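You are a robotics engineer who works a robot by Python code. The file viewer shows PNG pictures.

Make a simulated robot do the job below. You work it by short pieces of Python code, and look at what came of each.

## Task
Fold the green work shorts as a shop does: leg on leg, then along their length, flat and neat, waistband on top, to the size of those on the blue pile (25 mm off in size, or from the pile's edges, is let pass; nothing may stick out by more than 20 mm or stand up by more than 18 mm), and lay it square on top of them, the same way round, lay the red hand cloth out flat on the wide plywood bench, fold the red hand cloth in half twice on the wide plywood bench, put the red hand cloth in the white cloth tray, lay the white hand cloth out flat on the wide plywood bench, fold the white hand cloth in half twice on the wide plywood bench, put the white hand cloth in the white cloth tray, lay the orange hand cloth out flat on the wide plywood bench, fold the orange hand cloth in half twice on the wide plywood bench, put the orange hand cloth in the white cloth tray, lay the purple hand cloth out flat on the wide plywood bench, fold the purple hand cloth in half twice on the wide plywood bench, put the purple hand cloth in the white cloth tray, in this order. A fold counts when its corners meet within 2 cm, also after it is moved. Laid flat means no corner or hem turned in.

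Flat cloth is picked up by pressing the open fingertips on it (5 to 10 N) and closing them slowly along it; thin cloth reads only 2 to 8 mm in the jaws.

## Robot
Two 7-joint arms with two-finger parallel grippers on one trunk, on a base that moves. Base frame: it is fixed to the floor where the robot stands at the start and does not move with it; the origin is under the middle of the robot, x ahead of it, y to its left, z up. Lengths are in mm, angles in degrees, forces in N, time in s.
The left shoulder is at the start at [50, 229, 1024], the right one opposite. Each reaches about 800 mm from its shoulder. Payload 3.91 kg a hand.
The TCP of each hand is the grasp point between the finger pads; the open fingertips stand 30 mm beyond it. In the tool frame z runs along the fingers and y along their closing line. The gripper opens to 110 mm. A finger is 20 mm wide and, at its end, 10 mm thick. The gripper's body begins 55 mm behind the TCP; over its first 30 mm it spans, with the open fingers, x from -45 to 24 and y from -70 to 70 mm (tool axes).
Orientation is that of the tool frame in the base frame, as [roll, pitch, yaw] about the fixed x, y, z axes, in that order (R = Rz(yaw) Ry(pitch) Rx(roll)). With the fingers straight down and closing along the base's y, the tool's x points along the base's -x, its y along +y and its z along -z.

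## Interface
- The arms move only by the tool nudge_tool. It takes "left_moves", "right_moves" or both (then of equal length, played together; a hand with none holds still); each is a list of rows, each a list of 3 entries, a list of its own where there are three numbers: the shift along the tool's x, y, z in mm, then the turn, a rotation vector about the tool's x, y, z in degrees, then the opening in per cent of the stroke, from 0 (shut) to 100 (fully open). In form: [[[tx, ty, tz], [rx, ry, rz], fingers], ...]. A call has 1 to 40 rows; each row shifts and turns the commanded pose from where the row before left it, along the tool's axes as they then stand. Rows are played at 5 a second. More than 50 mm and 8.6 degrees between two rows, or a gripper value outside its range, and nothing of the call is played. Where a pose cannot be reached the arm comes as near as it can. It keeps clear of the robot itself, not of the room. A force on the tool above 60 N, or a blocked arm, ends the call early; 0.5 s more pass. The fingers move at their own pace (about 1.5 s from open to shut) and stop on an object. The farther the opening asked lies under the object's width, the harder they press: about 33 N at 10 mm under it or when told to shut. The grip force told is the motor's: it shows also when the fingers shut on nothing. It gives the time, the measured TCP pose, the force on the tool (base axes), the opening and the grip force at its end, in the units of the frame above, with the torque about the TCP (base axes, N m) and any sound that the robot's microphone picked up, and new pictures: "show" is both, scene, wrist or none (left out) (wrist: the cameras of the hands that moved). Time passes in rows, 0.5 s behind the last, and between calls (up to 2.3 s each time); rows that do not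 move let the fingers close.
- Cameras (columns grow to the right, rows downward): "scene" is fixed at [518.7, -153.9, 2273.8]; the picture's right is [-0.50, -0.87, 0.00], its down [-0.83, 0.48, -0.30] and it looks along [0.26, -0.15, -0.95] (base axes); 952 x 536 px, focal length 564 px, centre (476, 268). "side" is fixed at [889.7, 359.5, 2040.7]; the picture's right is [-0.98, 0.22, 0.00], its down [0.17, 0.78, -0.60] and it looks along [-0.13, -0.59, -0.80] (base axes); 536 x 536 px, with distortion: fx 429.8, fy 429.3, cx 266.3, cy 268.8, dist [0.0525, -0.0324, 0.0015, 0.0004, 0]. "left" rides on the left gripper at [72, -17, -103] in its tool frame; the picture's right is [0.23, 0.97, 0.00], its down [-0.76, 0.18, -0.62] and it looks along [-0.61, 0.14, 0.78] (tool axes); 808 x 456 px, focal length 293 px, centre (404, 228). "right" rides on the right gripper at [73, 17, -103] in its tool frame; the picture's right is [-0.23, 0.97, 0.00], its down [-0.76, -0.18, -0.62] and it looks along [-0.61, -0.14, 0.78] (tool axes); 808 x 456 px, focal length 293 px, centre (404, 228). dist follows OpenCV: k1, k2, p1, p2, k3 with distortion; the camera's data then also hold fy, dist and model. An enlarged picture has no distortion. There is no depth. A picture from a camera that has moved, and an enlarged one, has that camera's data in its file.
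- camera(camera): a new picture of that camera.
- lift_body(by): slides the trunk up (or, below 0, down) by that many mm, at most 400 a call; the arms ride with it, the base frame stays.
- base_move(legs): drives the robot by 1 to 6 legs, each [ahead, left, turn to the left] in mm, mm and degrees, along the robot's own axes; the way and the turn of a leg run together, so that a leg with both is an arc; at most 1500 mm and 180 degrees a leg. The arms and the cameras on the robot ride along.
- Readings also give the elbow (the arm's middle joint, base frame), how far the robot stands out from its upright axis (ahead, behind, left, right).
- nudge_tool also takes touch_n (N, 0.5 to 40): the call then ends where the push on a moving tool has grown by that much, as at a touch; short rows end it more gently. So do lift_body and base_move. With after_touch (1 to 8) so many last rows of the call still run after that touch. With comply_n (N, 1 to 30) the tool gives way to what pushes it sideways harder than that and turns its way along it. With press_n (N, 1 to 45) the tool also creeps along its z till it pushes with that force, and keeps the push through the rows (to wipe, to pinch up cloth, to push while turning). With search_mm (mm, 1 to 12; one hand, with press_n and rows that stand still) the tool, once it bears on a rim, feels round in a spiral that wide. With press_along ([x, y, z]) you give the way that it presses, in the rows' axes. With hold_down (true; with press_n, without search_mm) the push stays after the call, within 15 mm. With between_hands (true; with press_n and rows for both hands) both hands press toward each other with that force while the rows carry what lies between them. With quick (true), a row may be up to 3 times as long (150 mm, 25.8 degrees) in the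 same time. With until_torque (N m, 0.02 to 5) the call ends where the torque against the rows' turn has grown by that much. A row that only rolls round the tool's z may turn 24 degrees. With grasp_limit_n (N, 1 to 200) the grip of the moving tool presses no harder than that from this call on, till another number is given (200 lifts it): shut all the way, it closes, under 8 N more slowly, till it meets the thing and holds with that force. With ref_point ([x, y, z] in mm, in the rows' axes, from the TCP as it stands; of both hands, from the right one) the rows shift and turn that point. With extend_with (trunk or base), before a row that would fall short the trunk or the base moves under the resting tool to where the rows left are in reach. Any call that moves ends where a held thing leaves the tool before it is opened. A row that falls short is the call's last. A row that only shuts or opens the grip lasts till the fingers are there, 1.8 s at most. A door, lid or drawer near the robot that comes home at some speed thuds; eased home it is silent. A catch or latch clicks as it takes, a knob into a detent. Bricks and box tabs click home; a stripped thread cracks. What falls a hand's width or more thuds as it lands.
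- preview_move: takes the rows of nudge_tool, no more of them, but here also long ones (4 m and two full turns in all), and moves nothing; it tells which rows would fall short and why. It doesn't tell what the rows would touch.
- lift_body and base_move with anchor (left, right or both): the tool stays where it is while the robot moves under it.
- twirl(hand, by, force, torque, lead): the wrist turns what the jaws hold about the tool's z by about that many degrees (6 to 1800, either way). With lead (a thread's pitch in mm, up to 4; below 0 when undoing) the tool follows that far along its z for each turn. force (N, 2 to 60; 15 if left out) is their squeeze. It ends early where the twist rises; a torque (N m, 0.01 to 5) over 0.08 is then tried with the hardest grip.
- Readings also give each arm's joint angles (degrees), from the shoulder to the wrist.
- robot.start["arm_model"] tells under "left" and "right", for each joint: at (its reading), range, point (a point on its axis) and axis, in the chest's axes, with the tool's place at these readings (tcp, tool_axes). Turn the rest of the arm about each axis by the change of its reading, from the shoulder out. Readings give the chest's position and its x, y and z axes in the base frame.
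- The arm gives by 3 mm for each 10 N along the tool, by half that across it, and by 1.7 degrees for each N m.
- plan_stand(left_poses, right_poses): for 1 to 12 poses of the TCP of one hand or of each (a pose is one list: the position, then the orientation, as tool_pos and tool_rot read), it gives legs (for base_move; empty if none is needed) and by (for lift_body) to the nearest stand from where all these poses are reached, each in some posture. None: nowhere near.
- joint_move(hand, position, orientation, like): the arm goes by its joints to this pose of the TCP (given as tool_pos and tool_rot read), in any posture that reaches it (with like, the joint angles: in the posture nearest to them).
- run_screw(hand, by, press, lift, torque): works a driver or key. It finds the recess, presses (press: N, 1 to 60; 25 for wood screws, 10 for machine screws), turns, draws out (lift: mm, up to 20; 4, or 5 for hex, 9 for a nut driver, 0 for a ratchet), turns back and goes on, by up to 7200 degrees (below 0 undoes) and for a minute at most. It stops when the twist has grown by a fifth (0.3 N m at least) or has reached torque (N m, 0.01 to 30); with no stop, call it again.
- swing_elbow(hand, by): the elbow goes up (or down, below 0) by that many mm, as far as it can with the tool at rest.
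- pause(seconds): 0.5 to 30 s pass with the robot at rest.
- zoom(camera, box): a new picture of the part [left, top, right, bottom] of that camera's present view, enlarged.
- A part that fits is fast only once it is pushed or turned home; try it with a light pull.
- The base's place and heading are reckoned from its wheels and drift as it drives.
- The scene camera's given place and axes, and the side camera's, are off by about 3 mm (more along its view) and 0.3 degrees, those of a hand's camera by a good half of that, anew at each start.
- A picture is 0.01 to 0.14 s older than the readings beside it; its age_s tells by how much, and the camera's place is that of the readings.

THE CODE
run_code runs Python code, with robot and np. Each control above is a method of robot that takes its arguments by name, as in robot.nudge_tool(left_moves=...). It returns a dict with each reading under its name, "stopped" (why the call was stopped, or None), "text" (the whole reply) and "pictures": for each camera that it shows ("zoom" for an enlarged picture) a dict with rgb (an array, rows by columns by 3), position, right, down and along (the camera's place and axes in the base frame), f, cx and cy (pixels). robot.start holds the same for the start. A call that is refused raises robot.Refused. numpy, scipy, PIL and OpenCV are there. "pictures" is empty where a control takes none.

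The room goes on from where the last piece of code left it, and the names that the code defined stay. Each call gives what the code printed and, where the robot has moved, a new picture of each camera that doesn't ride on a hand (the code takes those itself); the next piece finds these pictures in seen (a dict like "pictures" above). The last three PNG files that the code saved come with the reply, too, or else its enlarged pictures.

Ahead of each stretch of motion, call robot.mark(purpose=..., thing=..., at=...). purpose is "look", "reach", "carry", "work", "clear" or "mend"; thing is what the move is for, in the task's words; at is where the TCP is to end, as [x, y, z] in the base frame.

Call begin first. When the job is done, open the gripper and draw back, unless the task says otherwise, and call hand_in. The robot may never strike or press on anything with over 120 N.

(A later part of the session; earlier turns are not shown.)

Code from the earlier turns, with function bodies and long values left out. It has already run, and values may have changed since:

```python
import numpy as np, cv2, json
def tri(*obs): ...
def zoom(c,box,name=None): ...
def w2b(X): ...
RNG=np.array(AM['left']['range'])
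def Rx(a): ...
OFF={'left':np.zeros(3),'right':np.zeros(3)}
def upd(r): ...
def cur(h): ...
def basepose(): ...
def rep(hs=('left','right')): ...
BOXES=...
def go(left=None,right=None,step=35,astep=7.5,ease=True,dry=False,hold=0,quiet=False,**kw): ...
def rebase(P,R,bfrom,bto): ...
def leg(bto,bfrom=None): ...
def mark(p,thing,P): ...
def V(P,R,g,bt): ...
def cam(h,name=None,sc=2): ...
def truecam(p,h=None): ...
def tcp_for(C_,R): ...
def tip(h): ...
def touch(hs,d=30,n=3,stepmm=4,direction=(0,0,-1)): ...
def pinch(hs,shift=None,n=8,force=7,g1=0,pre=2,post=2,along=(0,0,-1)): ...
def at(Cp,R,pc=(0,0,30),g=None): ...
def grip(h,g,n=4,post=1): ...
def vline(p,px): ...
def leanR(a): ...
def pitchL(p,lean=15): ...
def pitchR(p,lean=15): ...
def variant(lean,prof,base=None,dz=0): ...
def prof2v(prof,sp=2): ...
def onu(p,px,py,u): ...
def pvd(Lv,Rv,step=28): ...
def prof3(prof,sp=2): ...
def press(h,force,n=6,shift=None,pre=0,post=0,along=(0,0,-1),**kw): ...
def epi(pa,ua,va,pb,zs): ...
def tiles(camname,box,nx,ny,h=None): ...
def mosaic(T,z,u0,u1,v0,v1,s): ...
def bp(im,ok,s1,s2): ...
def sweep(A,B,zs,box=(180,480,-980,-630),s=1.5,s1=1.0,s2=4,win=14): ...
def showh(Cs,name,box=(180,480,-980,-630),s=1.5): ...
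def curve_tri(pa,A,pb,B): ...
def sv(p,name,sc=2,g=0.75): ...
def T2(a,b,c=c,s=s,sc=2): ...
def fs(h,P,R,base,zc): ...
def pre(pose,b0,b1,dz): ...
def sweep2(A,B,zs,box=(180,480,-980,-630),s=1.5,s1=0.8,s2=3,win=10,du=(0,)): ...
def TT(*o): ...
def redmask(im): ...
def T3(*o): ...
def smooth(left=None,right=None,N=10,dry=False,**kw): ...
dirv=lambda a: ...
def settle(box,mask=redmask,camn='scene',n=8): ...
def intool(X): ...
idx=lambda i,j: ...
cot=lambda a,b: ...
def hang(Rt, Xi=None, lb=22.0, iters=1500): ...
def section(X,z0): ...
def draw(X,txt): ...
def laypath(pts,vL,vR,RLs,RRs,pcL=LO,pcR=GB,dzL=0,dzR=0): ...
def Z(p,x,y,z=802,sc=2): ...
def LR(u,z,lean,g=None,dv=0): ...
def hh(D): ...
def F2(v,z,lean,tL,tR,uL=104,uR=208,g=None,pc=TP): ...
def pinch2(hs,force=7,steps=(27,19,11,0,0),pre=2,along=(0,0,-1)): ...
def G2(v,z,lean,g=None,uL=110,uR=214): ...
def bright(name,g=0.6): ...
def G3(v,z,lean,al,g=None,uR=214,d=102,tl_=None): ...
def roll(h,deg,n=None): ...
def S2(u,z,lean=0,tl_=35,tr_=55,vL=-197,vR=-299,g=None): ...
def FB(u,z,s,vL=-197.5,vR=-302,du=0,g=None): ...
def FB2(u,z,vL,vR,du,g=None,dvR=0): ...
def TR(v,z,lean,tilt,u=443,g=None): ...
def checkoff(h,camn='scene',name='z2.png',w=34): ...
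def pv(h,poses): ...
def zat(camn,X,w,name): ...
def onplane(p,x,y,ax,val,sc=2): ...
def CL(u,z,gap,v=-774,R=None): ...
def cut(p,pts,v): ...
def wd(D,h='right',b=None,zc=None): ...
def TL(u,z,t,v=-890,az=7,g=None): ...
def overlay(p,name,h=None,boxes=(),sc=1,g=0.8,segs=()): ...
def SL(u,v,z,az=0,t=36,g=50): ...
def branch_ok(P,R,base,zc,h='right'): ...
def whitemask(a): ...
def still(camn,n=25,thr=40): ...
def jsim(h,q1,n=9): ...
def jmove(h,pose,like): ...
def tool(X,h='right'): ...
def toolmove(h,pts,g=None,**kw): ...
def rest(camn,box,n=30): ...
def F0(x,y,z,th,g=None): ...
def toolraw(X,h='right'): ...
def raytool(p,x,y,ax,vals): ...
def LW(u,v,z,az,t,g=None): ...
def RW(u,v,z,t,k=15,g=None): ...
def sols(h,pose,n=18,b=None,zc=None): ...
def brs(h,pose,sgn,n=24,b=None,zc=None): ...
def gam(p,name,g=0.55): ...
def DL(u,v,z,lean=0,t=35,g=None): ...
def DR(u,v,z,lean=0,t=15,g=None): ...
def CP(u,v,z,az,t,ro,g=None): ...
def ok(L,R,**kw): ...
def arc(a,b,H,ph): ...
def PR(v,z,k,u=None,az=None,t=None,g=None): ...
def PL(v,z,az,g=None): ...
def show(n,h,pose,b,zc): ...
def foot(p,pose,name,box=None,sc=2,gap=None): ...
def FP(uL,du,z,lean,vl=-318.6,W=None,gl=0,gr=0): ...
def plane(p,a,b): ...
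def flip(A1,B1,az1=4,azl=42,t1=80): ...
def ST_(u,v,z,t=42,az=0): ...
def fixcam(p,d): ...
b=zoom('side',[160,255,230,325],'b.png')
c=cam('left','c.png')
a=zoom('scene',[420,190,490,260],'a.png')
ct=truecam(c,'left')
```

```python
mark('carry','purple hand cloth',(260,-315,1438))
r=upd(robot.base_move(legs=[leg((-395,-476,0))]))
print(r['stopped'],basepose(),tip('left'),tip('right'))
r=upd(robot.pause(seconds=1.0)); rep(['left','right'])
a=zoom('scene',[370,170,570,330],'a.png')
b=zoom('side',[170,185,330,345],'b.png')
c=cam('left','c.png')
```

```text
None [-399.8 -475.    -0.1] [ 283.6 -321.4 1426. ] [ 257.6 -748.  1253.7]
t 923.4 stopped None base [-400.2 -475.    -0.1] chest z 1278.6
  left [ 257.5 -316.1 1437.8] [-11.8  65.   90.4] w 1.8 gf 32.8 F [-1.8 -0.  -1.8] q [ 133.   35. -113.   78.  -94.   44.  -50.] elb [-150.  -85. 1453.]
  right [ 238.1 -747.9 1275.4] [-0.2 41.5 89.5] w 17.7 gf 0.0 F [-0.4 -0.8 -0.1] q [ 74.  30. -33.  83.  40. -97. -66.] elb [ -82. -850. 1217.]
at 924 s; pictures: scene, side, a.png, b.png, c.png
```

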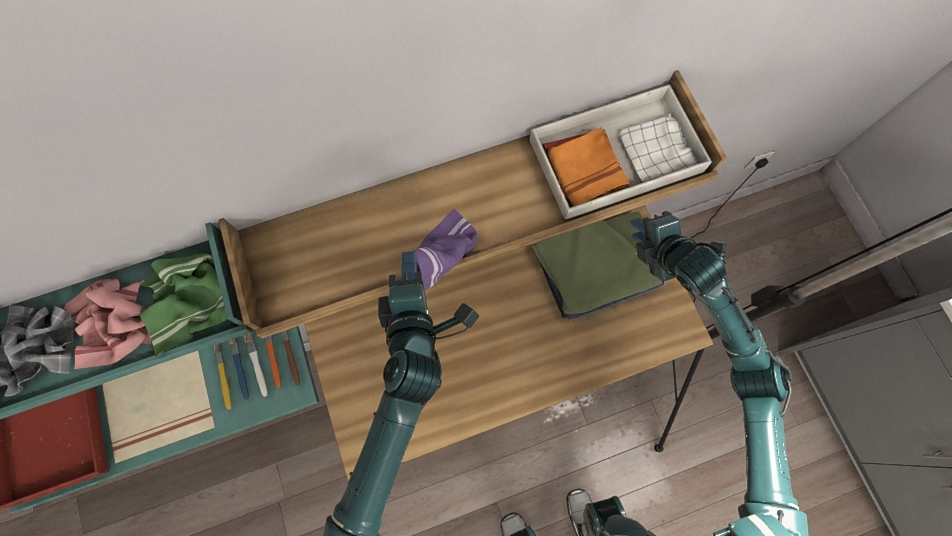

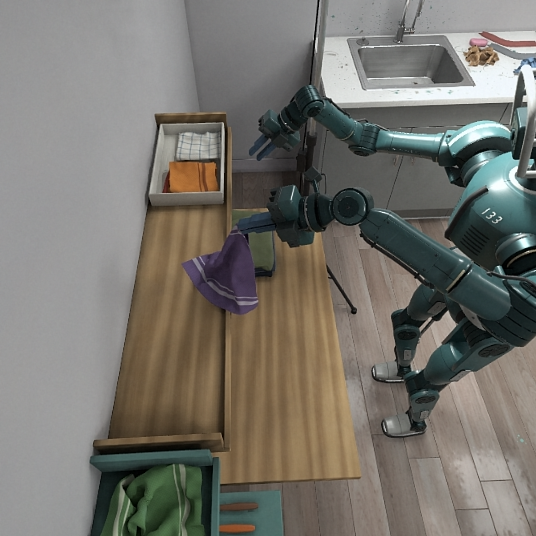

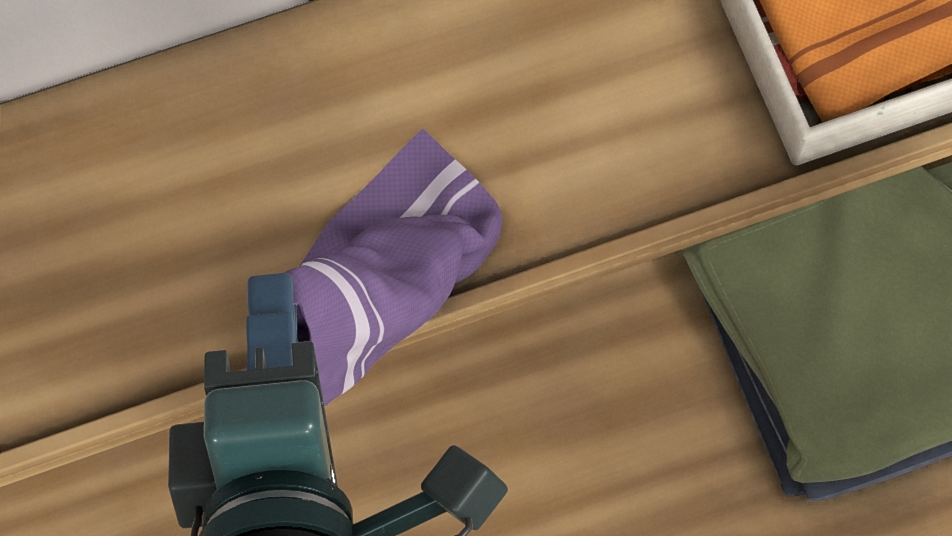

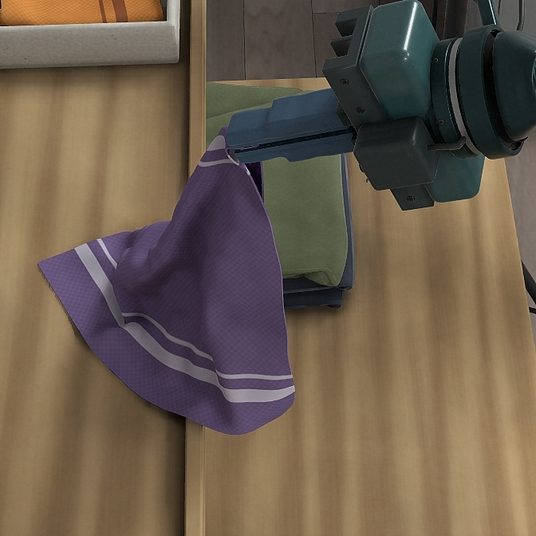

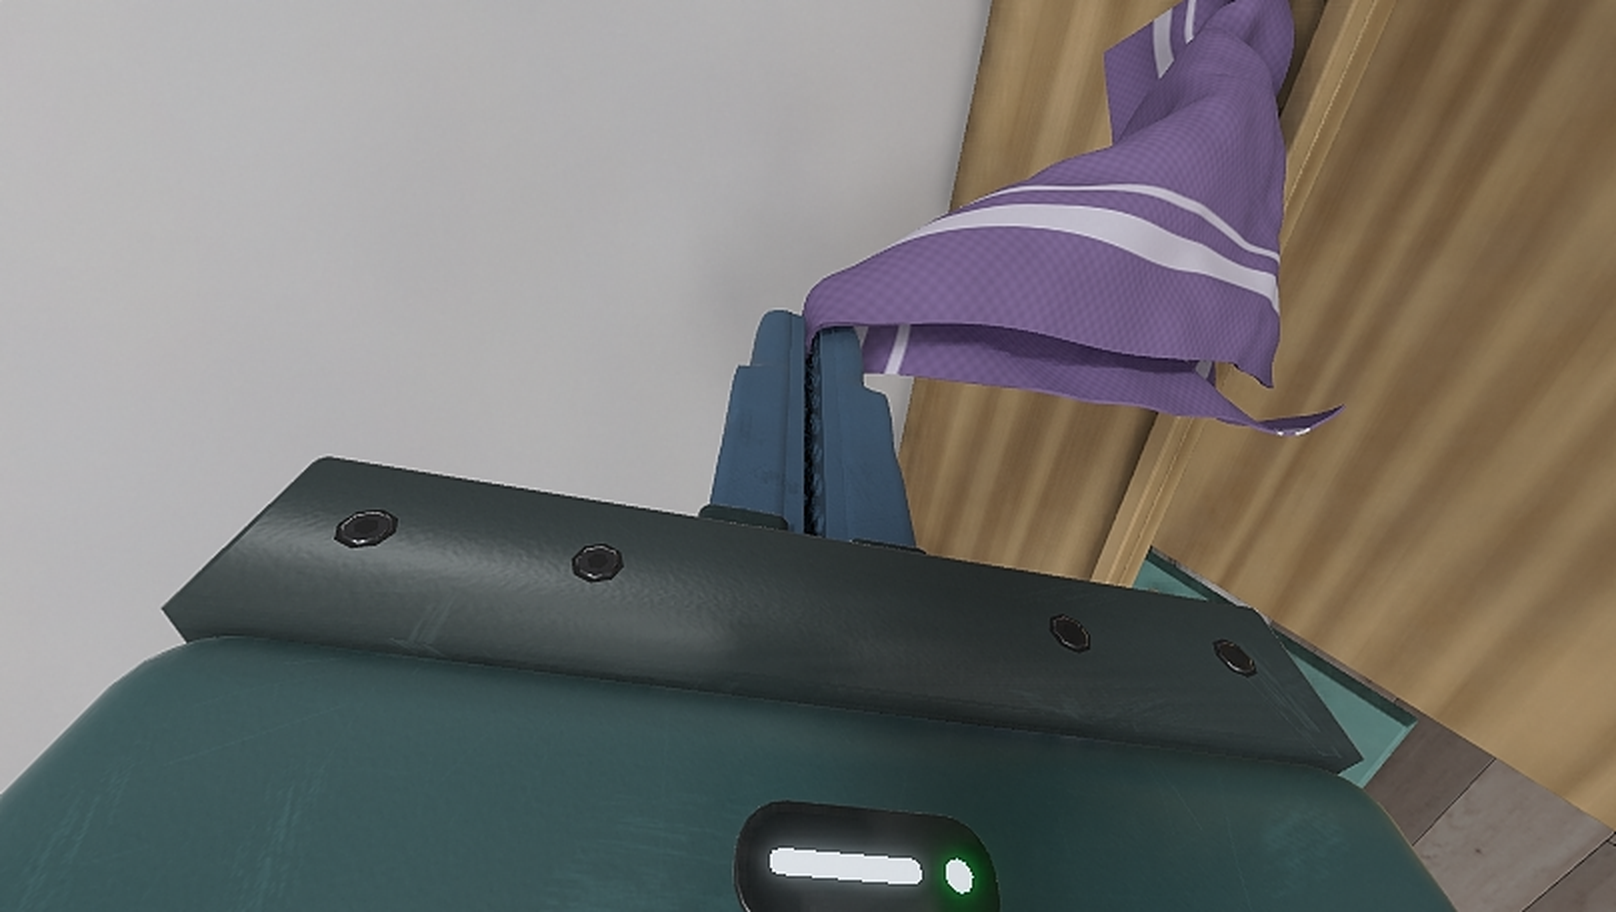

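```python
ct=truecam(c,'left')
print(w2b(np.array(ct['position'])))
for nm,xy in dict(FR=(1272,386),BL=(1343,406),thick=(1277,292),thin=(1279,258),hem1=(1232,362),hem2=(1100,340),hem3=(950,325),BLs=(1300,432)).items():
    print(nm,[Z(ct,*xy,z=z,sc=2) for z in (1160,1175,1190,1220)])
print('thick',T3((ct,1277,292,2),(a,347,392,1)),'thin',T3((ct,1279,258,2),(a,362,377,1)))
print('BL stripe',T3((ct,1298,432,2),(b,295,390,1)))
z1=zoom('left',[560,110,720,240],'c.png')
z2=zoom('side',[225,275,285,335],'b.png')
z3=zoom('scene',[420,265,470,310],'a.png')
print(OFF,BOXES)
```

```text
[ 157.1 -369.4 1495.3]
FR [array([ 289.8, -296.5, 1160. ]), array([ 283.8, -299.7, 1175. ]), array([ 277.9, -303. , 1190. ]), array([ 266. , -309.5, 1220. ])]
BL [array([ 260.4, -298.7, 1160. ]), array([ 255.8, -301.8, 1175. ]), array([ 251.2, -305. , 1190. ]), array([ 241.9, -311.3, 1220. ])]
thick [array([ 307.1, -337.9, 1160. ]), array([ 300.3, -339.3, 1175. ]), array([ 293.6, -340.7, 1190. ]), array([ 280.2, -343.5, 1220. ])]
thin [array([ 313. , -352.5, 1160. ]), array([ 306.1, -353.2, 1175. ]), array([ 299.1, -354. , 1190. ]), array([ 285.1, -355.5, 1220. ])]
hem1 [array([ 311.5, -301. , 1160. ]), array([ 304.6, -304. , 1175. ]), array([ 297.7, -307.1, 1190. ]), array([ 283.9, -313.2, 1220. ])]
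hem2 [array([ 387.8, -287.7, 1160. ]), array([ 377.5, -291.4, 1175. ]), array([ 367.2, -295. , 1190. ]), array([ 346.5, -302.3, 1220. ])]
hem3 [array([ 523.7, -256. , 1160. ]), array([ 507.3, -261.1, 1175. ]), array([ 490.9, -266.2, 1190. ]), array([ 458.1, -276.3, 1220. ])]
BLs [array([ 269.8, -281. , 1160. ]), array([ 264.8, -285. , 1175. ]), array([ 259.7, -288.9, 1190. ]), array([ 249.6, -296.8, 1220. ])]
thick (array([ 284.9, -344.1, 1211.9]), [1.6, 1.6]) thin (array([ 293.4, -355.7, 1203.5]), [1.2, 1.2])
BL stripe (array([ 253.4, -293.9, 1210.1]), [0.1, 0.1])
{'left': array([  2., -21.,   0.]), 'right': array([  0., -10.,   0.])} {'shelf': ([320, -1015, 1140], [560, 12, 1155]), 'sideL': ([331, -2, 1140], [560, 12, 1230]), 'sideR': ([331, -1015, 1140], [560, -1000, 1230]), 'wall': ([556, -2000, 0], [700, 2000, 2500]), 'bench': ([0, -1000, 770], [560, 0, 800]), 'tealshelf': ([325, 25, 1130], [560, 800, 1230]), 'pole': ([15, -1172, 0], [60, -1127, 2000]), 'pile': ([191, -965, 800], [479, -640, 865]), 'lip': ([320, -1015, 1140], [333, 12, 1170]), 'trayF': ([341, -982, 1165], [348, -658, 1215]), 'trayB': ([537, -982, 1165], [544, -658, 1215]), 'trayL': ([341, -665, 1165], [544, -658, 1215]), 'trayR': ([341, -982, 1165], [544, -976, 1215]), 'trayfloor': ([341, -982, 1160], [544, -658, 1176]), 'purple': ([362, -640, 1160], [520, -500, 1222]), 'orange': ([365, -490, 1160], [530, -320, 1222])}
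at 924 s; pictures: c.png, b.png, a.png
```

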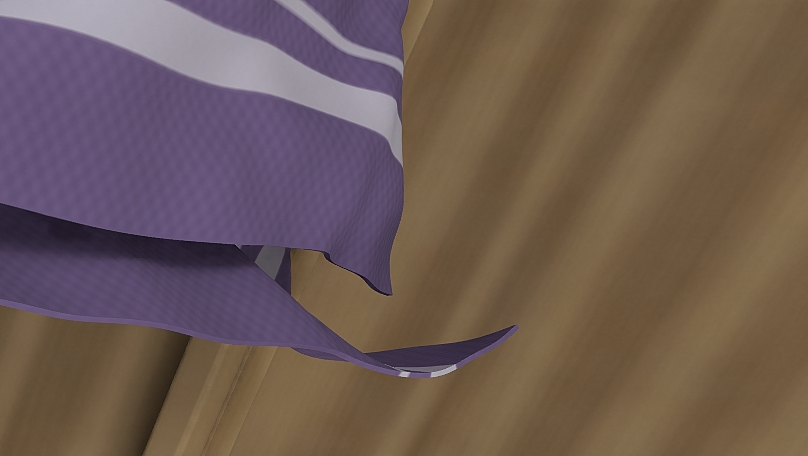

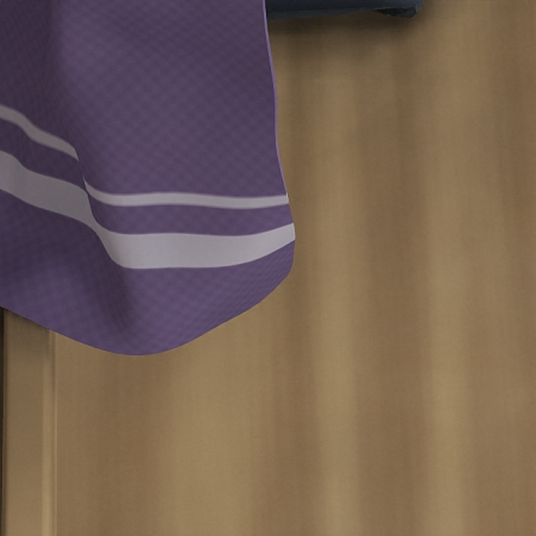

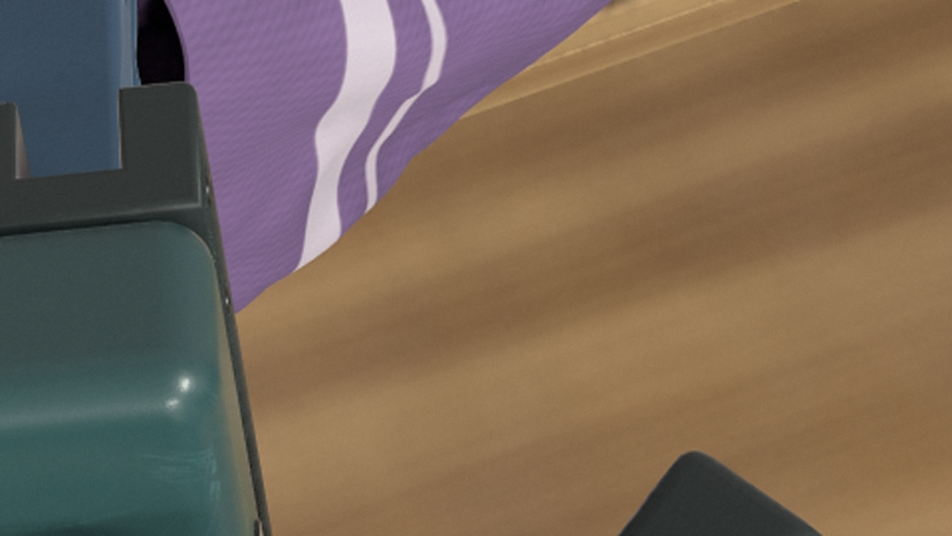

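```python
for k in ('purple','orange'): BOXES.pop(k,None)
for az,t,ro in [(0,90,0),(0,80,0),(10,85,0),(0,90,180),(10,90,180)]:
    print((az,t,ro),brs('right',CP(277,-290,1178,az,t,ro),-1))
print('left final')
for az,t,ro in [(-60,45,-90),(-75,50,-90),(-45,45,-90),(-45,75,0),(-45,60,-45)]:
    for P in [(44,-300,815),(200,-300,1120)]:
        print((az,t,ro),P,brs('left',CP(*P,az,t,ro),1,zc=1130))
print('right final')
for az,t,ro in [(10,45,90),(10,45,-90),(15,55,90)]:
    for P in [(44,-528,815),(300,-528,1060)]:
        print((az,t,ro),P,brs('right',CP(*P,az,t,ro),-1,zc=1130))
print(RNG)
```

```text
(0, 90, 0) []
(0, 80, 0) []
(10, 85, 0) [(45, [62, -20, -61, 53, -30, -54, -107]), (60, [69, -17, -73, 53, -21, -57, -100]), (75, [75, -16, -84, 53, -12, -58, -92]), (90, [82, -16, -96, 53, -2, -59, -84]), (105, [89, -17, -107, 53, 7, -59, -76]), (120, [95, -20, -119, 53, 16, -58, -69])]
(0, 90, 180) []
(10, 90, 180) [(45, [61, -20, -62, 52, -38, -52, 79]), (60, [67, -17, -74, 52, -29, -55, 86]), (75, [74, -16, -86, 52, -20, -58, 93]), (90, [80, -16, -97, 52, -10, -60, 101]), (105, [87, -18, -109, 52, 0, -60, 108]), (120, [93, -21, -120, 52, 9, -60, 116])]
left final
(-60, 45, -90) (44, -300, 815) [(0, [8, 2, 14, 115, -136, 103, 34]), (15, [5, 14, 6, 115, -127, 93, 42]), (30, [5, 27, -2, 115, -119, 82, 49]), (45, [7, 39, -11, 115, -113, 71, 55]), (60, [12, 51, -24, 115, -107, 59, 60]), (75, [24, 61, -42, 115, -101, 46, 64]), (90, [49, 68, -73, 115, -96, 34, 67]), (105, [82, 68, -112, 115, -89, 21, 68]), (120, [105, 60, -141, 115, -74, 8, 61])]
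(-60, 45, -90) (200, -300, 1120) [(15, [69, 18, -8, 78, -118, 109, 60]), (30, [71, 27, -21, 78, -105, 100, 64]), (45, [77, 35, -36, 78, -94, 91, 66]), (60, [85, 42, -53, 78, -82, 81, 65]), (75, [96, 46, -73, 78, -70, 72, 63]), (90, [110, 47, -94, 78, -57, 64, 58]), (105, [123, 45, -115, 78, -41, 56, 51]), (120, [133, 40, -134, 78, -24, 51, 41])]
(-75, 50, -90) (44, -300, 815) [(0, [13, 4, 17, 104, -126, 109, 21]), (15, [10, 15, 8, 104, -115, 99, 27]), (30, [10, 27, -1, 104, -106, 88, 31]), (45, [11, 39, -12, 104, -97, 76, 34]), (60, [16, 50, -25, 104, -89, 64, 35]), (75, [28, 59, -43, 104, -79, 52, 33]), (90, [49, 66, -72, 104, -66, 40, 28]), (105, [78, 66, -108, 104, -48, 30, 17]), (120, [99, 60, -136, 104, -19, 23, -5])]
(-75, 50, -90) (200, -300, 1120) [(15, [72, 20, -9, 66, -107, 109, 45]), (30, [74, 27, -23, 66, -94, 101, 46]), (45, [79, 34, -38, 66, -82, 93, 46]), (60, [86, 40, -55, 66, -69, 85, 44]), (75, [96, 43, -74, 66, -56, 78, 40]), (90, [107, 44, -94, 66, -42, 71, 35]), (105, [117, 42, -114, 66, -27, 67, 27]), (120, [126, 38, -132, 66, -11, 64, 19])]
(-45, 45, -90) (44, -300, 815) [(0, [2, 0, 11, 122, -144, 94, 46]), (15, [0, 13, 4, 122, -137, 85, 56]), (30, [0, 26, -4, 122, -132, 76, 66]), (45, [2, 39, -13, 122, -128, 65, 75]), (60, [8, 51, -24, 122, -125, 55, 84]), (75, [21, 62, -43, 122, -125, 44, 94]), (90, [47, 69, -75, 122, -128, 33, 107]), (105, [83, 68, -115, 122, -138, 23, 126])]
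(-45, 45, -90) (200, -300, 1120) [(15, [65, 17, -8, 88, -128, 108, 75]), (30, [68, 27, -20, 88, -116, 99, 80]), (45, [73, 36, -34, 88, -105, 89, 84]), (60, [82, 44, -50, 88, -95, 79, 86]), (75, [95, 49, -71, 88, -84, 68, 86]), (90, [111, 50, -94, 88, -72, 58, 83]), (105, [126, 47, -116, 88, -58, 48, 78]), (120, [138, 41, -135, 88, -40, 40, 68])]
(-45, 75, 0) (44, -300, 815) [(0, [-9, -4, 21, 114, -111, 72, -70]), (15, [-13, 8, 13, 114, -105, 60, -66]), (30, [-15, 20, 5, 114, -99, 47, -62]), (45, [-15, 33, -4, 114, -92, 35, -60]), (60, [-13, 45, -14, 114, -84, 22, -61]), (75, [-6, 56, -27, 114, -62, 10, -75]), (105, [42, 71, -88, 114, 80, 18, 157]), (120, [75, 67, -128, 114, 90, 31, 155])]
(-45, 75, 0) (200, -300, 1120) [(0, [46, 10, 10, 102, -124, 88, -26]), (15, [45, 21, 0, 102, -116, 77, -20]), (30, [46, 33, -10, 102, -108, 66, -16]), (45, [50, 44, -22, 102, -101, 55, -12]), (60, [59, 54, -39, 102, -93, 43, -10]), (75, [75, 61, -62, 102, -83, 31, -11]), (90, [99, 64, -93, 102, -67, 20, -18]), (105, [123, 60, -124, 102, -29, 11, -48]), (120, [137, 52, -145, 102, 41, 12, -110])]
(-45, 60, -45) (44, -300, 815) [(0, [-5, -2, 17, 120, -129, 81, -10]), (15, [-8, 11, 10, 120, -124, 70, -2]), (30, [-10, 23, 2, 120, -120, 59, 6]), (45, [-9, 36, -6, 120, -118, 47, 14]), (60, [-6, 49, -16, 120, -117, 36, 23]), (75, [3, 61, -31, 120, -121, 24, 36]), (90, [24, 70, -59, 120, -139, 14, 62])]
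(-45, 60, -45) (200, -300, 1120) [(0, [55, 9, 6, 97, -133, 103, 22]), (15, [55, 20, -4, 97, -122, 94, 29]), (30, [57, 31, -15, 97, -112, 84, 34]), (45, [62, 41, -28, 97, -103, 73, 38]), (60, [71, 50, -45, 97, -94, 62, 39]), (75, [87, 56, -68, 97, -84, 50, 39]), (90, [107, 58, -95, 97, -72, 39, 36]), (105, [126, 55, -121, 97, -54, 29, 27]), (120, [139, 47, -141, 97, -26, 21, 6])]
right final
(10, 45, 90) (44, -528, 815) [(0, [1, 0, -32, 123, -15, -81, -72]), (15, [8, 10, -40, 123, -10, -84, -59]), (30, [18, 19, -50, 123, -5, -86, -45]), (45, [29, 27, -62, 123, 1, -86, -32]), (60, [43, 31, -76, 123, 7, -85, -19]), (75, [58, 33, -92, 123, 13, -83, -5]), (90, [74, 30, -107, 123, 17, -80, 8]), (105, [87, 25, -121, 123, 21, -75, 21]), (120, [98, 17, -133, 123, 24, -70, 34]), (135, [107, 8, -142, 123, 26, -64, 47])]
(10, 45, 90) (300, -528, 1060) [(0, [65, -15, -7, 69, -5, -90, -85]), (15, [67, -7, -19, 69, 8, -89, -77]), (30, [70, 0, -32, 69, 20, -87, -68]), (45, [75, 7, -44, 69, 31, -84, -61]), (60, [82, 12, -58, 69, 43, -78, -54]), (75, [90, 16, -72, 69, 53, -72, -48]), (90, [98, 17, -87, 69, 64, -65, -43]), (105, [107, 16, -102, 69, 74, -57, -39]), (120, [115, 14, -117, 69, 86, -48, -37]), (135, [122, 9, -131, 69, 98, -40, -38])]
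(10, 45, -90) (44, -528, 815) [(0, [1, 0, -32, 123, -15, -81, 108]), (15, [8, 10, -40, 123, -10, -84, 121]), (30, [18, 19, -50, 123, -5, -86, 135]), (45, [29, 27, -62, 123, 1, -86, 148]), (60, [43, 31, -76, 123, 7, -85, 161]), (105, [87, 25, -121, 123, 21, -75, -159]), (120, [98, 17, -133, 123, 24, -70, -146]), (135, [107, 8, -142, 123, 26, -64, -133])]
(10, 45, -90) (300, -528, 1060) [(0, [65, -15, -7, 69, -5, -90, 95]), (15, [67, -7, -19, 69, 8, -89, 103]), (30, [70, 0, -32, 69, 20, -87, 112]), (45, [75, 7, -44, 69, 31, -84, 119]), (60, [82, 12, -58, 69, 43, -78, 126]), (75, [90, 16, -72, 69, 53, -72, 132]), (90, [98, 17, -87, 69, 64, -65, 137]), (105, [107, 16, -102, 69, 74, -57, 141]), (120, [115, 14, -117, 69, 86, -48, 143]), (135, [122, 9, -131, 69, 98, -40, 142])]
(15, 55, 90) (44, -528, 815) [(0, [-6, 4, -30, 125, -14, -64, -75]), (15, [1, 14, -39, 125, -13, -67, -60]), (30, [11, 24, -49, 125, -12, -70, -46]), (45, [23, 31, -62, 125, -10, -73, -32]), (60, [38, 36, -78, 125, -7, -75, -19]), (75, [54, 37, -95, 125, -4, -76, -5]), (90, [70, 34, -111, 125, 0, -77, 9]), (105, [83, 27, -125, 125, 3, -76, 23]), (120, [94, 19, -137, 125, 6, -75, 37]), (135, [102, 8, -146, 125, 9, -73, 51])]
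(15, 55, 90) (300, -528, 1060) [(0, [57, -13, -8, 79, 0, -82, -90]), (15, [59, -4, -20, 79, 10, -81, -80]), (30, [63, 5, -31, 79, 20, -78, -71]), (45, [69, 12, -44, 79, 29, -74, -62]), (60, [77, 18, -58, 79, 38, -69, -53]), (75, [86, 22, -73, 79, 46, -63, -45]), (90, [96, 23, -88, 79, 54, -55, -38]), (105, [106, 22, -104, 79, 61, -47, -31]), (120, [115, 19, -119, 79, 68, -38, -25]), (135, [123, 14, -133, 79, 75, -29, -20])]
[[ -66.  170.]
 [ -23.  147.]
 [-147.  147.]
 [   2.  144.]
 [-164.  164.]
 [-115.  115.]
 [-172.  172.]]
at 924 s; pictures: none, as the robot has not moved
```

```python
Rv=[CP(235,-640,1240,5,55,70,20),CP(200,-470,1205,12,75,30,25),CP(190,-360,1184,16,86,5,27),CP(200,-309,1180,17,88,0,27)]
if ok(None,Rv,step=40):
    mark('reach','purple hand cloth',(250,-295,1180))
    go(None,Rv,step=40)
    c1=cam('right','c.png'); cl=cam('left','b.png')
```

```text
rows 17 {'right': {}}
every row is in reach
{"right joints allow a turn about the tool's z of": [140.0, -130.0]}
t 927.9 stopped None base [-400.2 -475.    -0.1] chest z 1278.6
  right [ 172.1 -317.5 1181.5] [16.9 88.   0.1] w 29.7 gf 0.1 F [-0.3 -0.1 -0.1] q [ 73.  -4. -88.  81. -15. -68. -92.] elb [ -55. -660. 1189.]
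at 928 s; pictures: scene, side, c.png, b.png
```

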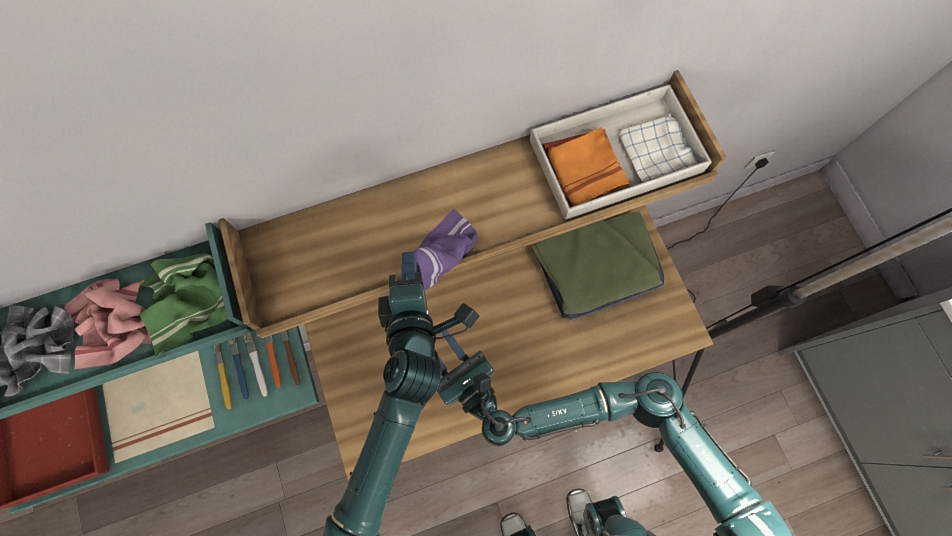

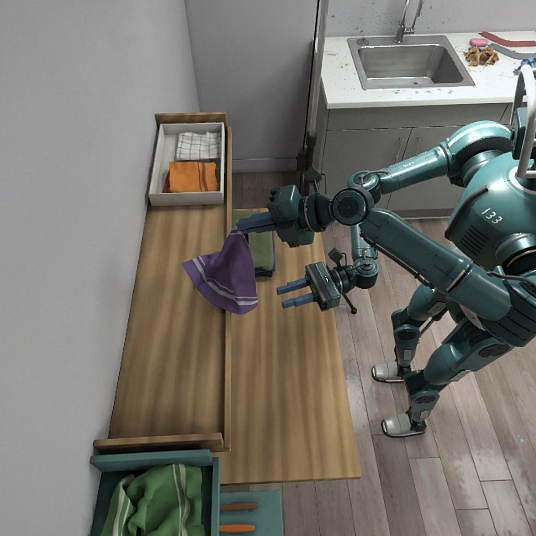

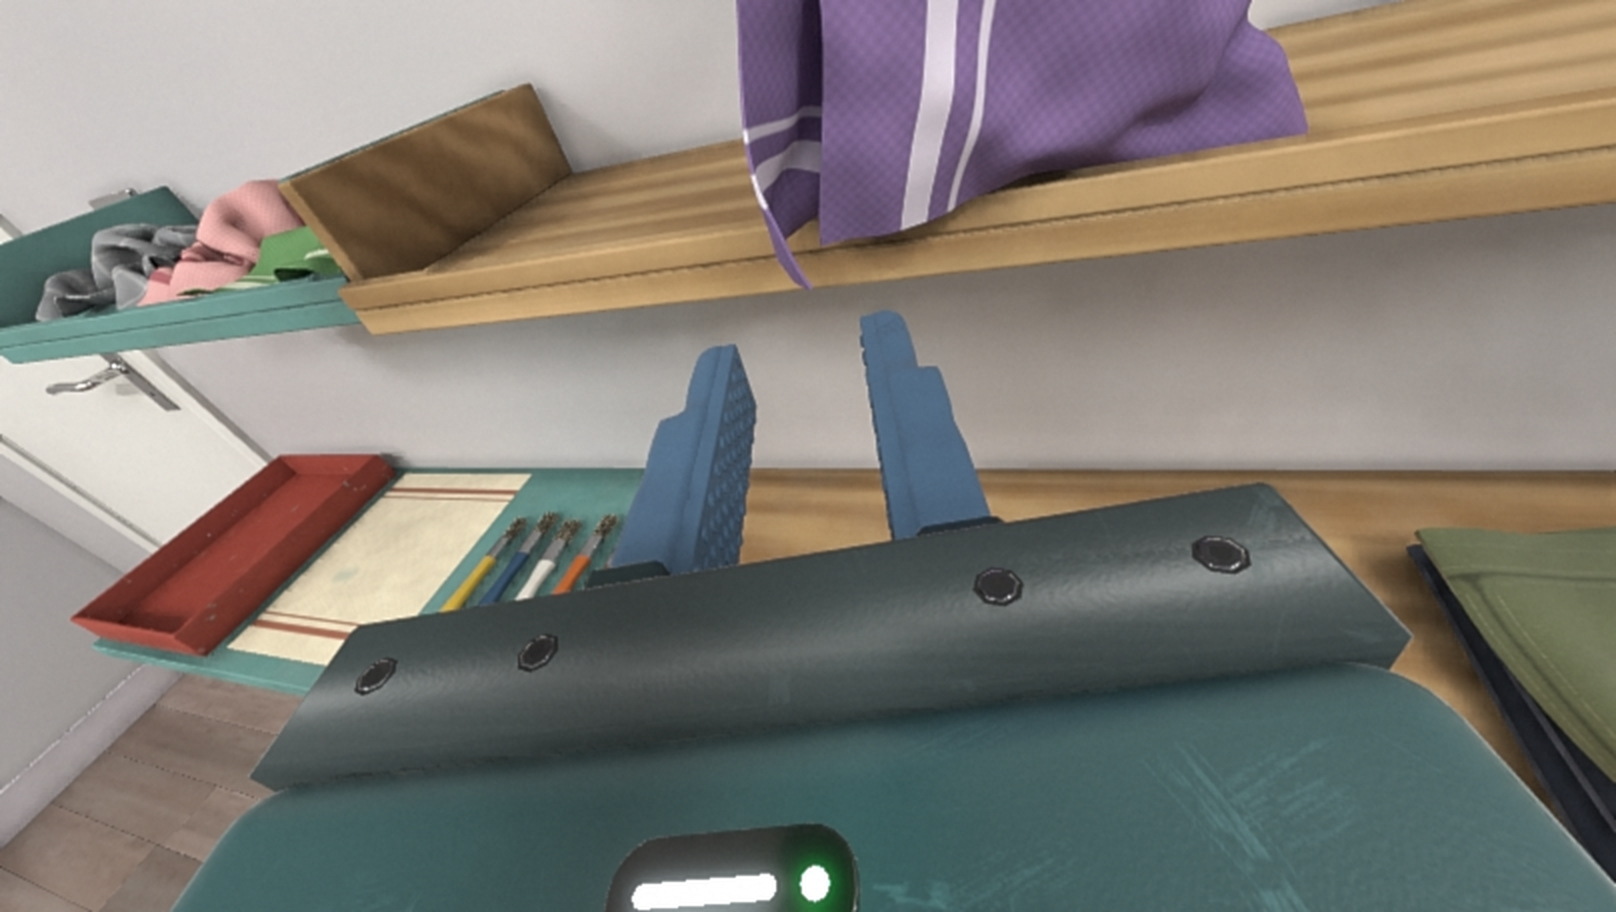

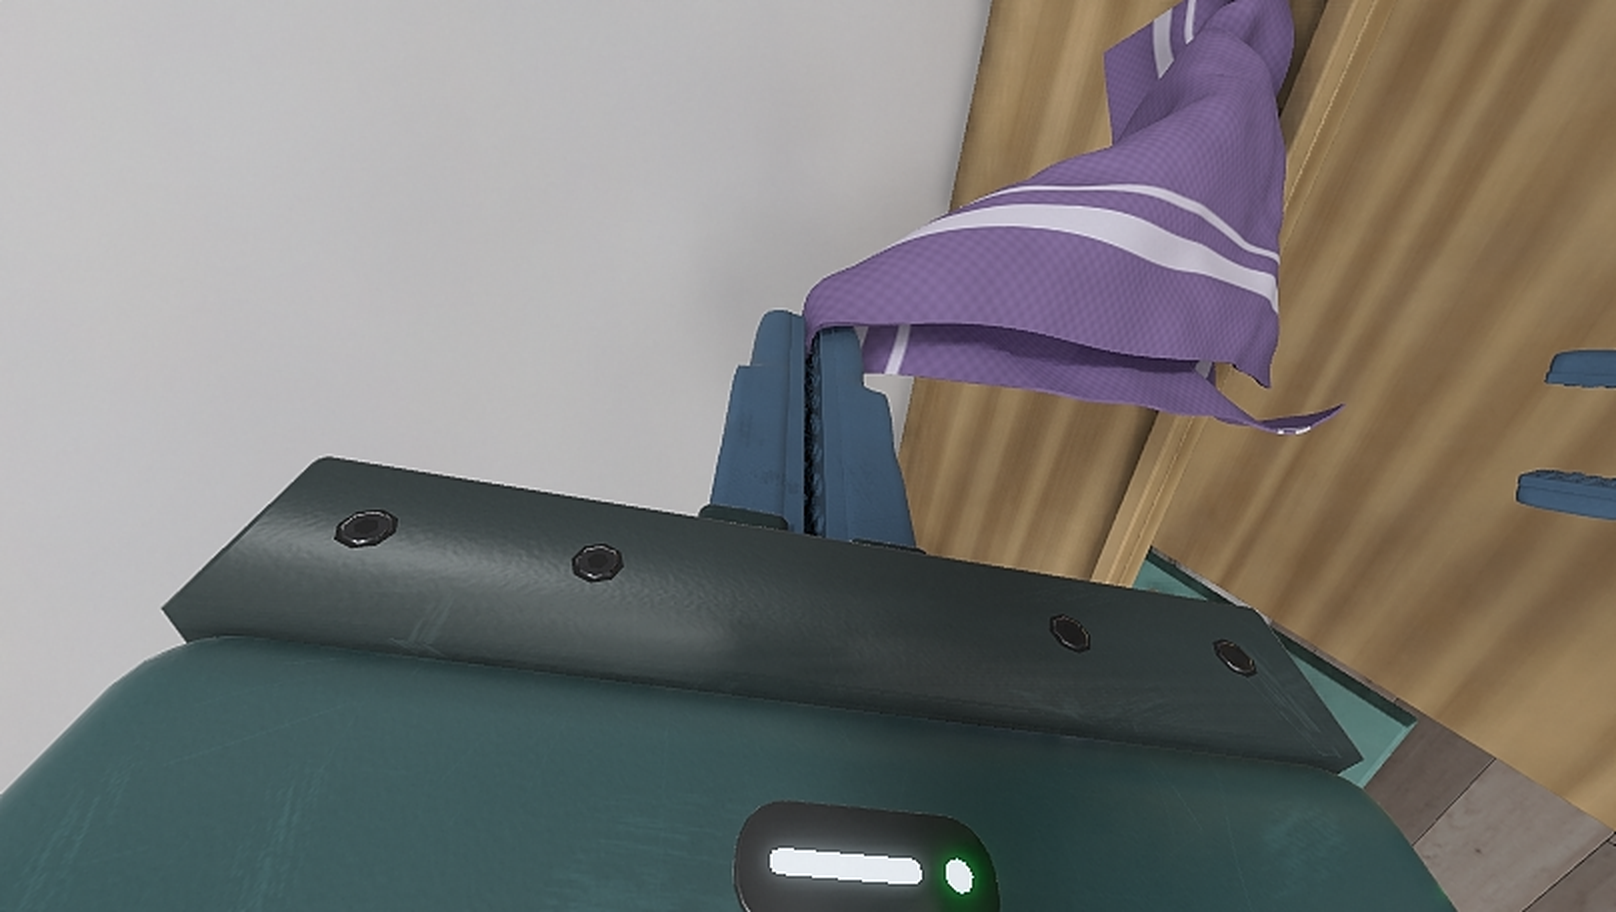

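```python
ctl=truecam(cl,'left');ctr=truecam(c1,'right')
print('BL',T3((ctl,1343,406,2),(ctr,807,288,2)),'FR',T3((ctl,1269,386,2),(ctr,821,246,2)))
print('BL stripe',T3((ctl,1298,432,2),(ctr,758,192,2)))
P_,R_=cur('right')
for s_,xy in((1,(1546,375)),(-1,(1517,487))):
    q=P_+R_@[10,s_*19.5,30];print(q.round(1),Z(ctl,*xy,z=q[2],sc=2))
print(R_.round(2))
for az,t,ro in [(17,88,180),(17,95,180),(15,60,135),(15,30,90)]:
    for P in [(275,-288,1180),(230,-430,1200)]:
        print((az,t,ro),P,brs('right',CP(*P,az,t,ro),-1)[2:7:2])
```

```text
BL (array([ 253.8, -296.9, 1175.6]), [5.4, 5.4]) FR (array([ 282.1, -294.6, 1177.9]), [5.6, 5.6])
BL stripe (array([ 252.3, -289. , 1208.4]), [4.9, 4.9])
[ 206.8 -327.3 1190.4] [ 207.3 -335.5 1190.4]
[ 195.5 -290.  1190.5] [ 195.9 -299.1 1190.5]
[[ 0.   0.3  1. ]
 [ 0.  -1.   0.3]
 [ 1.  -0.  -0. ]]
(17, 88, 180) (275, -288, 1180) [(60, [67, -13, -73, 58, -23, -49, 81]), (90, [82, -11, -96, 58, -8, -53, 99]), (120, [96, -16, -119, 58, 7, -54, 117])]
(17, 88, 180) (230, -430, 1200) [(30, [42, 3, -45, 98, -19, -51, 43]), (60, [60, 15, -68, 98, -15, -58, 70]), (90, [83, 19, -95, 98, -8, -63, 96])]
(17, 95, 180) (275, -288, 1180) [(60, [65, -13, -74, 56, -36, -48, 91]), (90, [79, -12, -98, 56, -20, -54, 107]), (120, [92, -17, -121, 56, -3, -57, 124])]
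(17, 95, 180) (230, -430, 1200) [(30, [39, 3, -46, 96, -29, -44, 51]), (60, [58, 15, -69, 96, -27, -54, 78]), (90, [81, 18, -97, 96, -20, -64, 102])]
(15, 60, 135) (275, -288, 1180) [(75, [85, -17, -77, 48, 28, -59, 14]), (105, [97, -17, -101, 48, 49, -52, 26]), (135, [109, -22, -125, 48, 70, -41, 34])]
(15, 60, 135) (230, -430, 1200) [(30, [56, -4, -40, 91, 5, -83, -14]), (60, [72, 9, -62, 91, 22, -77, 7]), (90, [93, 15, -88, 91, 37, -67, 27])]
(15, 30, 90) (275, -288, 1180) []
(15, 30, 90) (230, -430, 1200) [(45, [80, -6, -46, 61, 37, -97, -58]), (75, [93, 1, -71, 61, 63, -86, -48]), (105, [108, 3, -98, 61, 88, -71, -45])]
at 928 s; pictures: none, as the robot has not moved
```

```python
print('ray BL',raytool(c1,807/2,288/2,2,[70,85,100]))
mark('reach','purple hand cloth',(250,-293,1183))
w=np.array([0.5,1,1,1,1,1,1,1,0.5]);w=w/w.sum()
rows=[[[0,0,round(28*x,2)],[0,0,round(180*x,2)],27] for x in w]
r=upd(robot.nudge_tool(right_moves=rows,quick=True));rep(['right'])
c2=cam('right','c.png'); cl=cam('left','b.png')
```

```text
ray BL [array([ 3.2, -0. , 70. ]), array([-2.9, -1.5, 85. ]), array([ -8.9,  -3. , 100. ])]
t 930.7 stopped None base [-400.2 -475.    -0.1] chest z 1279.1
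  right [ 199.5 -308.9 1181.3] [  16.8   88.1 -179.9] w 29.7 gf 0.0 F [-0.7  0.3  0.1] q [ 49. -16. -54.  72. -36. -51.  60.] elb [-122. -603. 1094.]
at 931 s; pictures: scene, side, c.png, b.png
```

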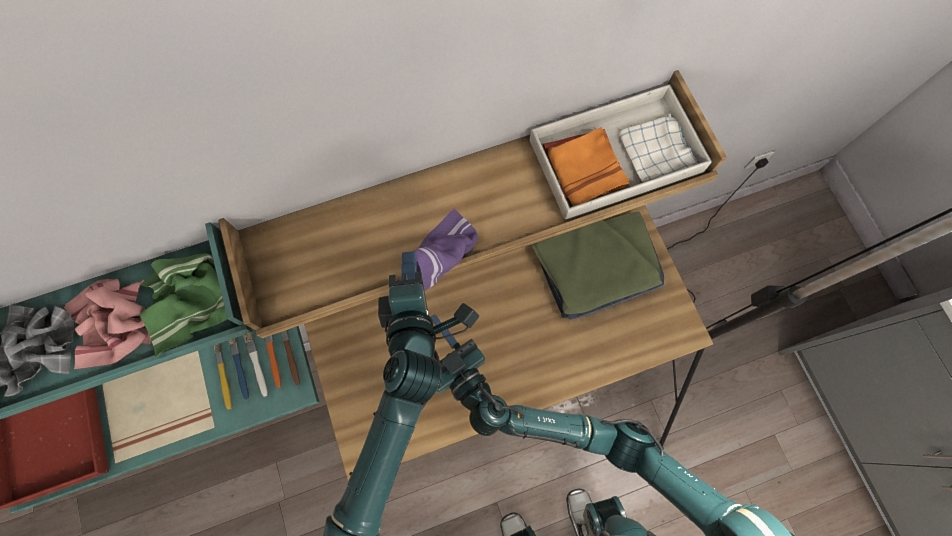

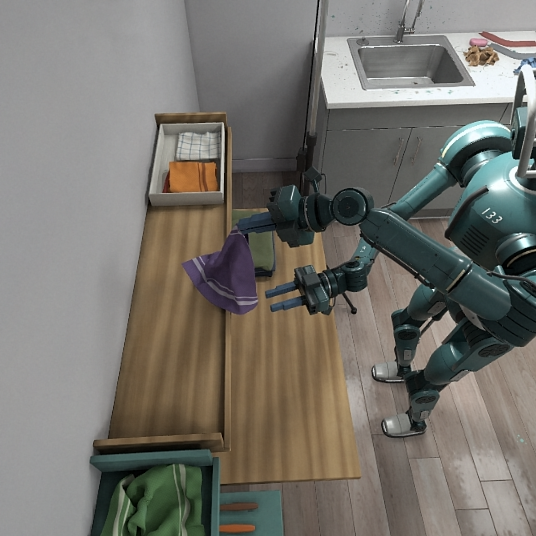

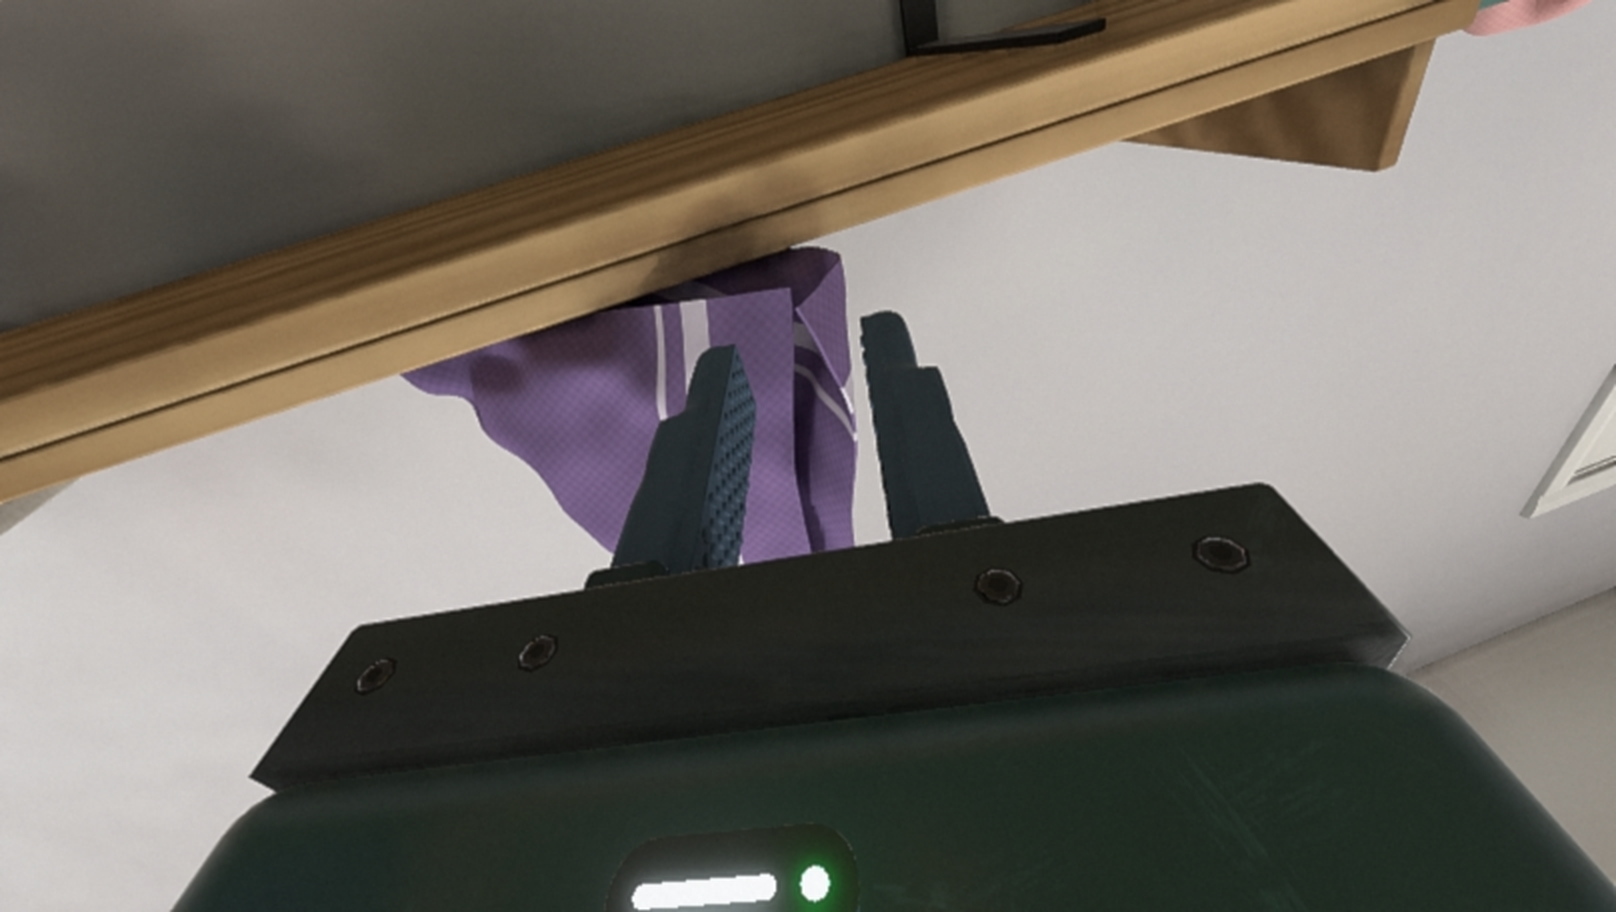

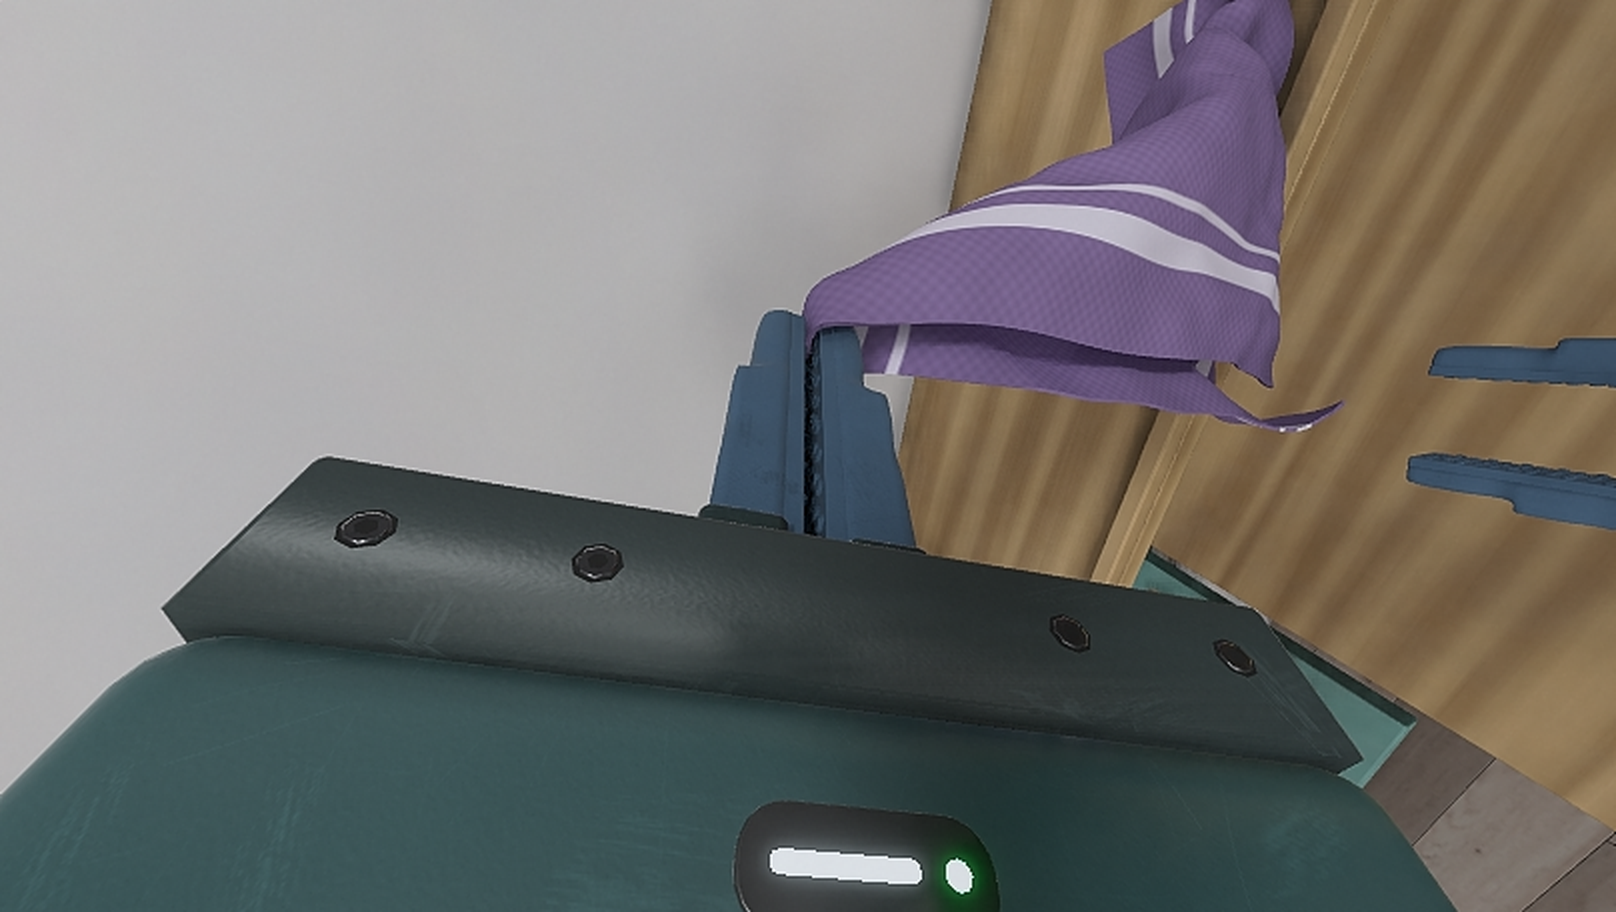

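```python
for nm,p1,p2 in (('BL',(807,288),(796,308)),('FR',(821,246),(790,289)),('BLstripe',(758,192),(849,400))):
    X,e=tri((c1,p1[0]/2,p1[1]/2),(c2,p2[0]/2,p2[1]/2));print(nm,toolraw(X).round(1),e)
print('BL hem fold',raytool(c2,840/2,252/2,0,[4,6,8]))
```

```text
BL [ 2.9 -0.8 52.8] [1.8, 1.8]
FR [-1.2 -5.5 78.5] [0.6, 0.6]
BLstripe [-30.1   7.3  51.5] [0.9, 0.9]
BL hem fold [array([ 4. , 11.8, 87.2]), array([ 6. , 12. , 81.5]), array([ 8. , 12.1, 75.9])]
at 931 s; pictures: none, as the robot has not moved
```

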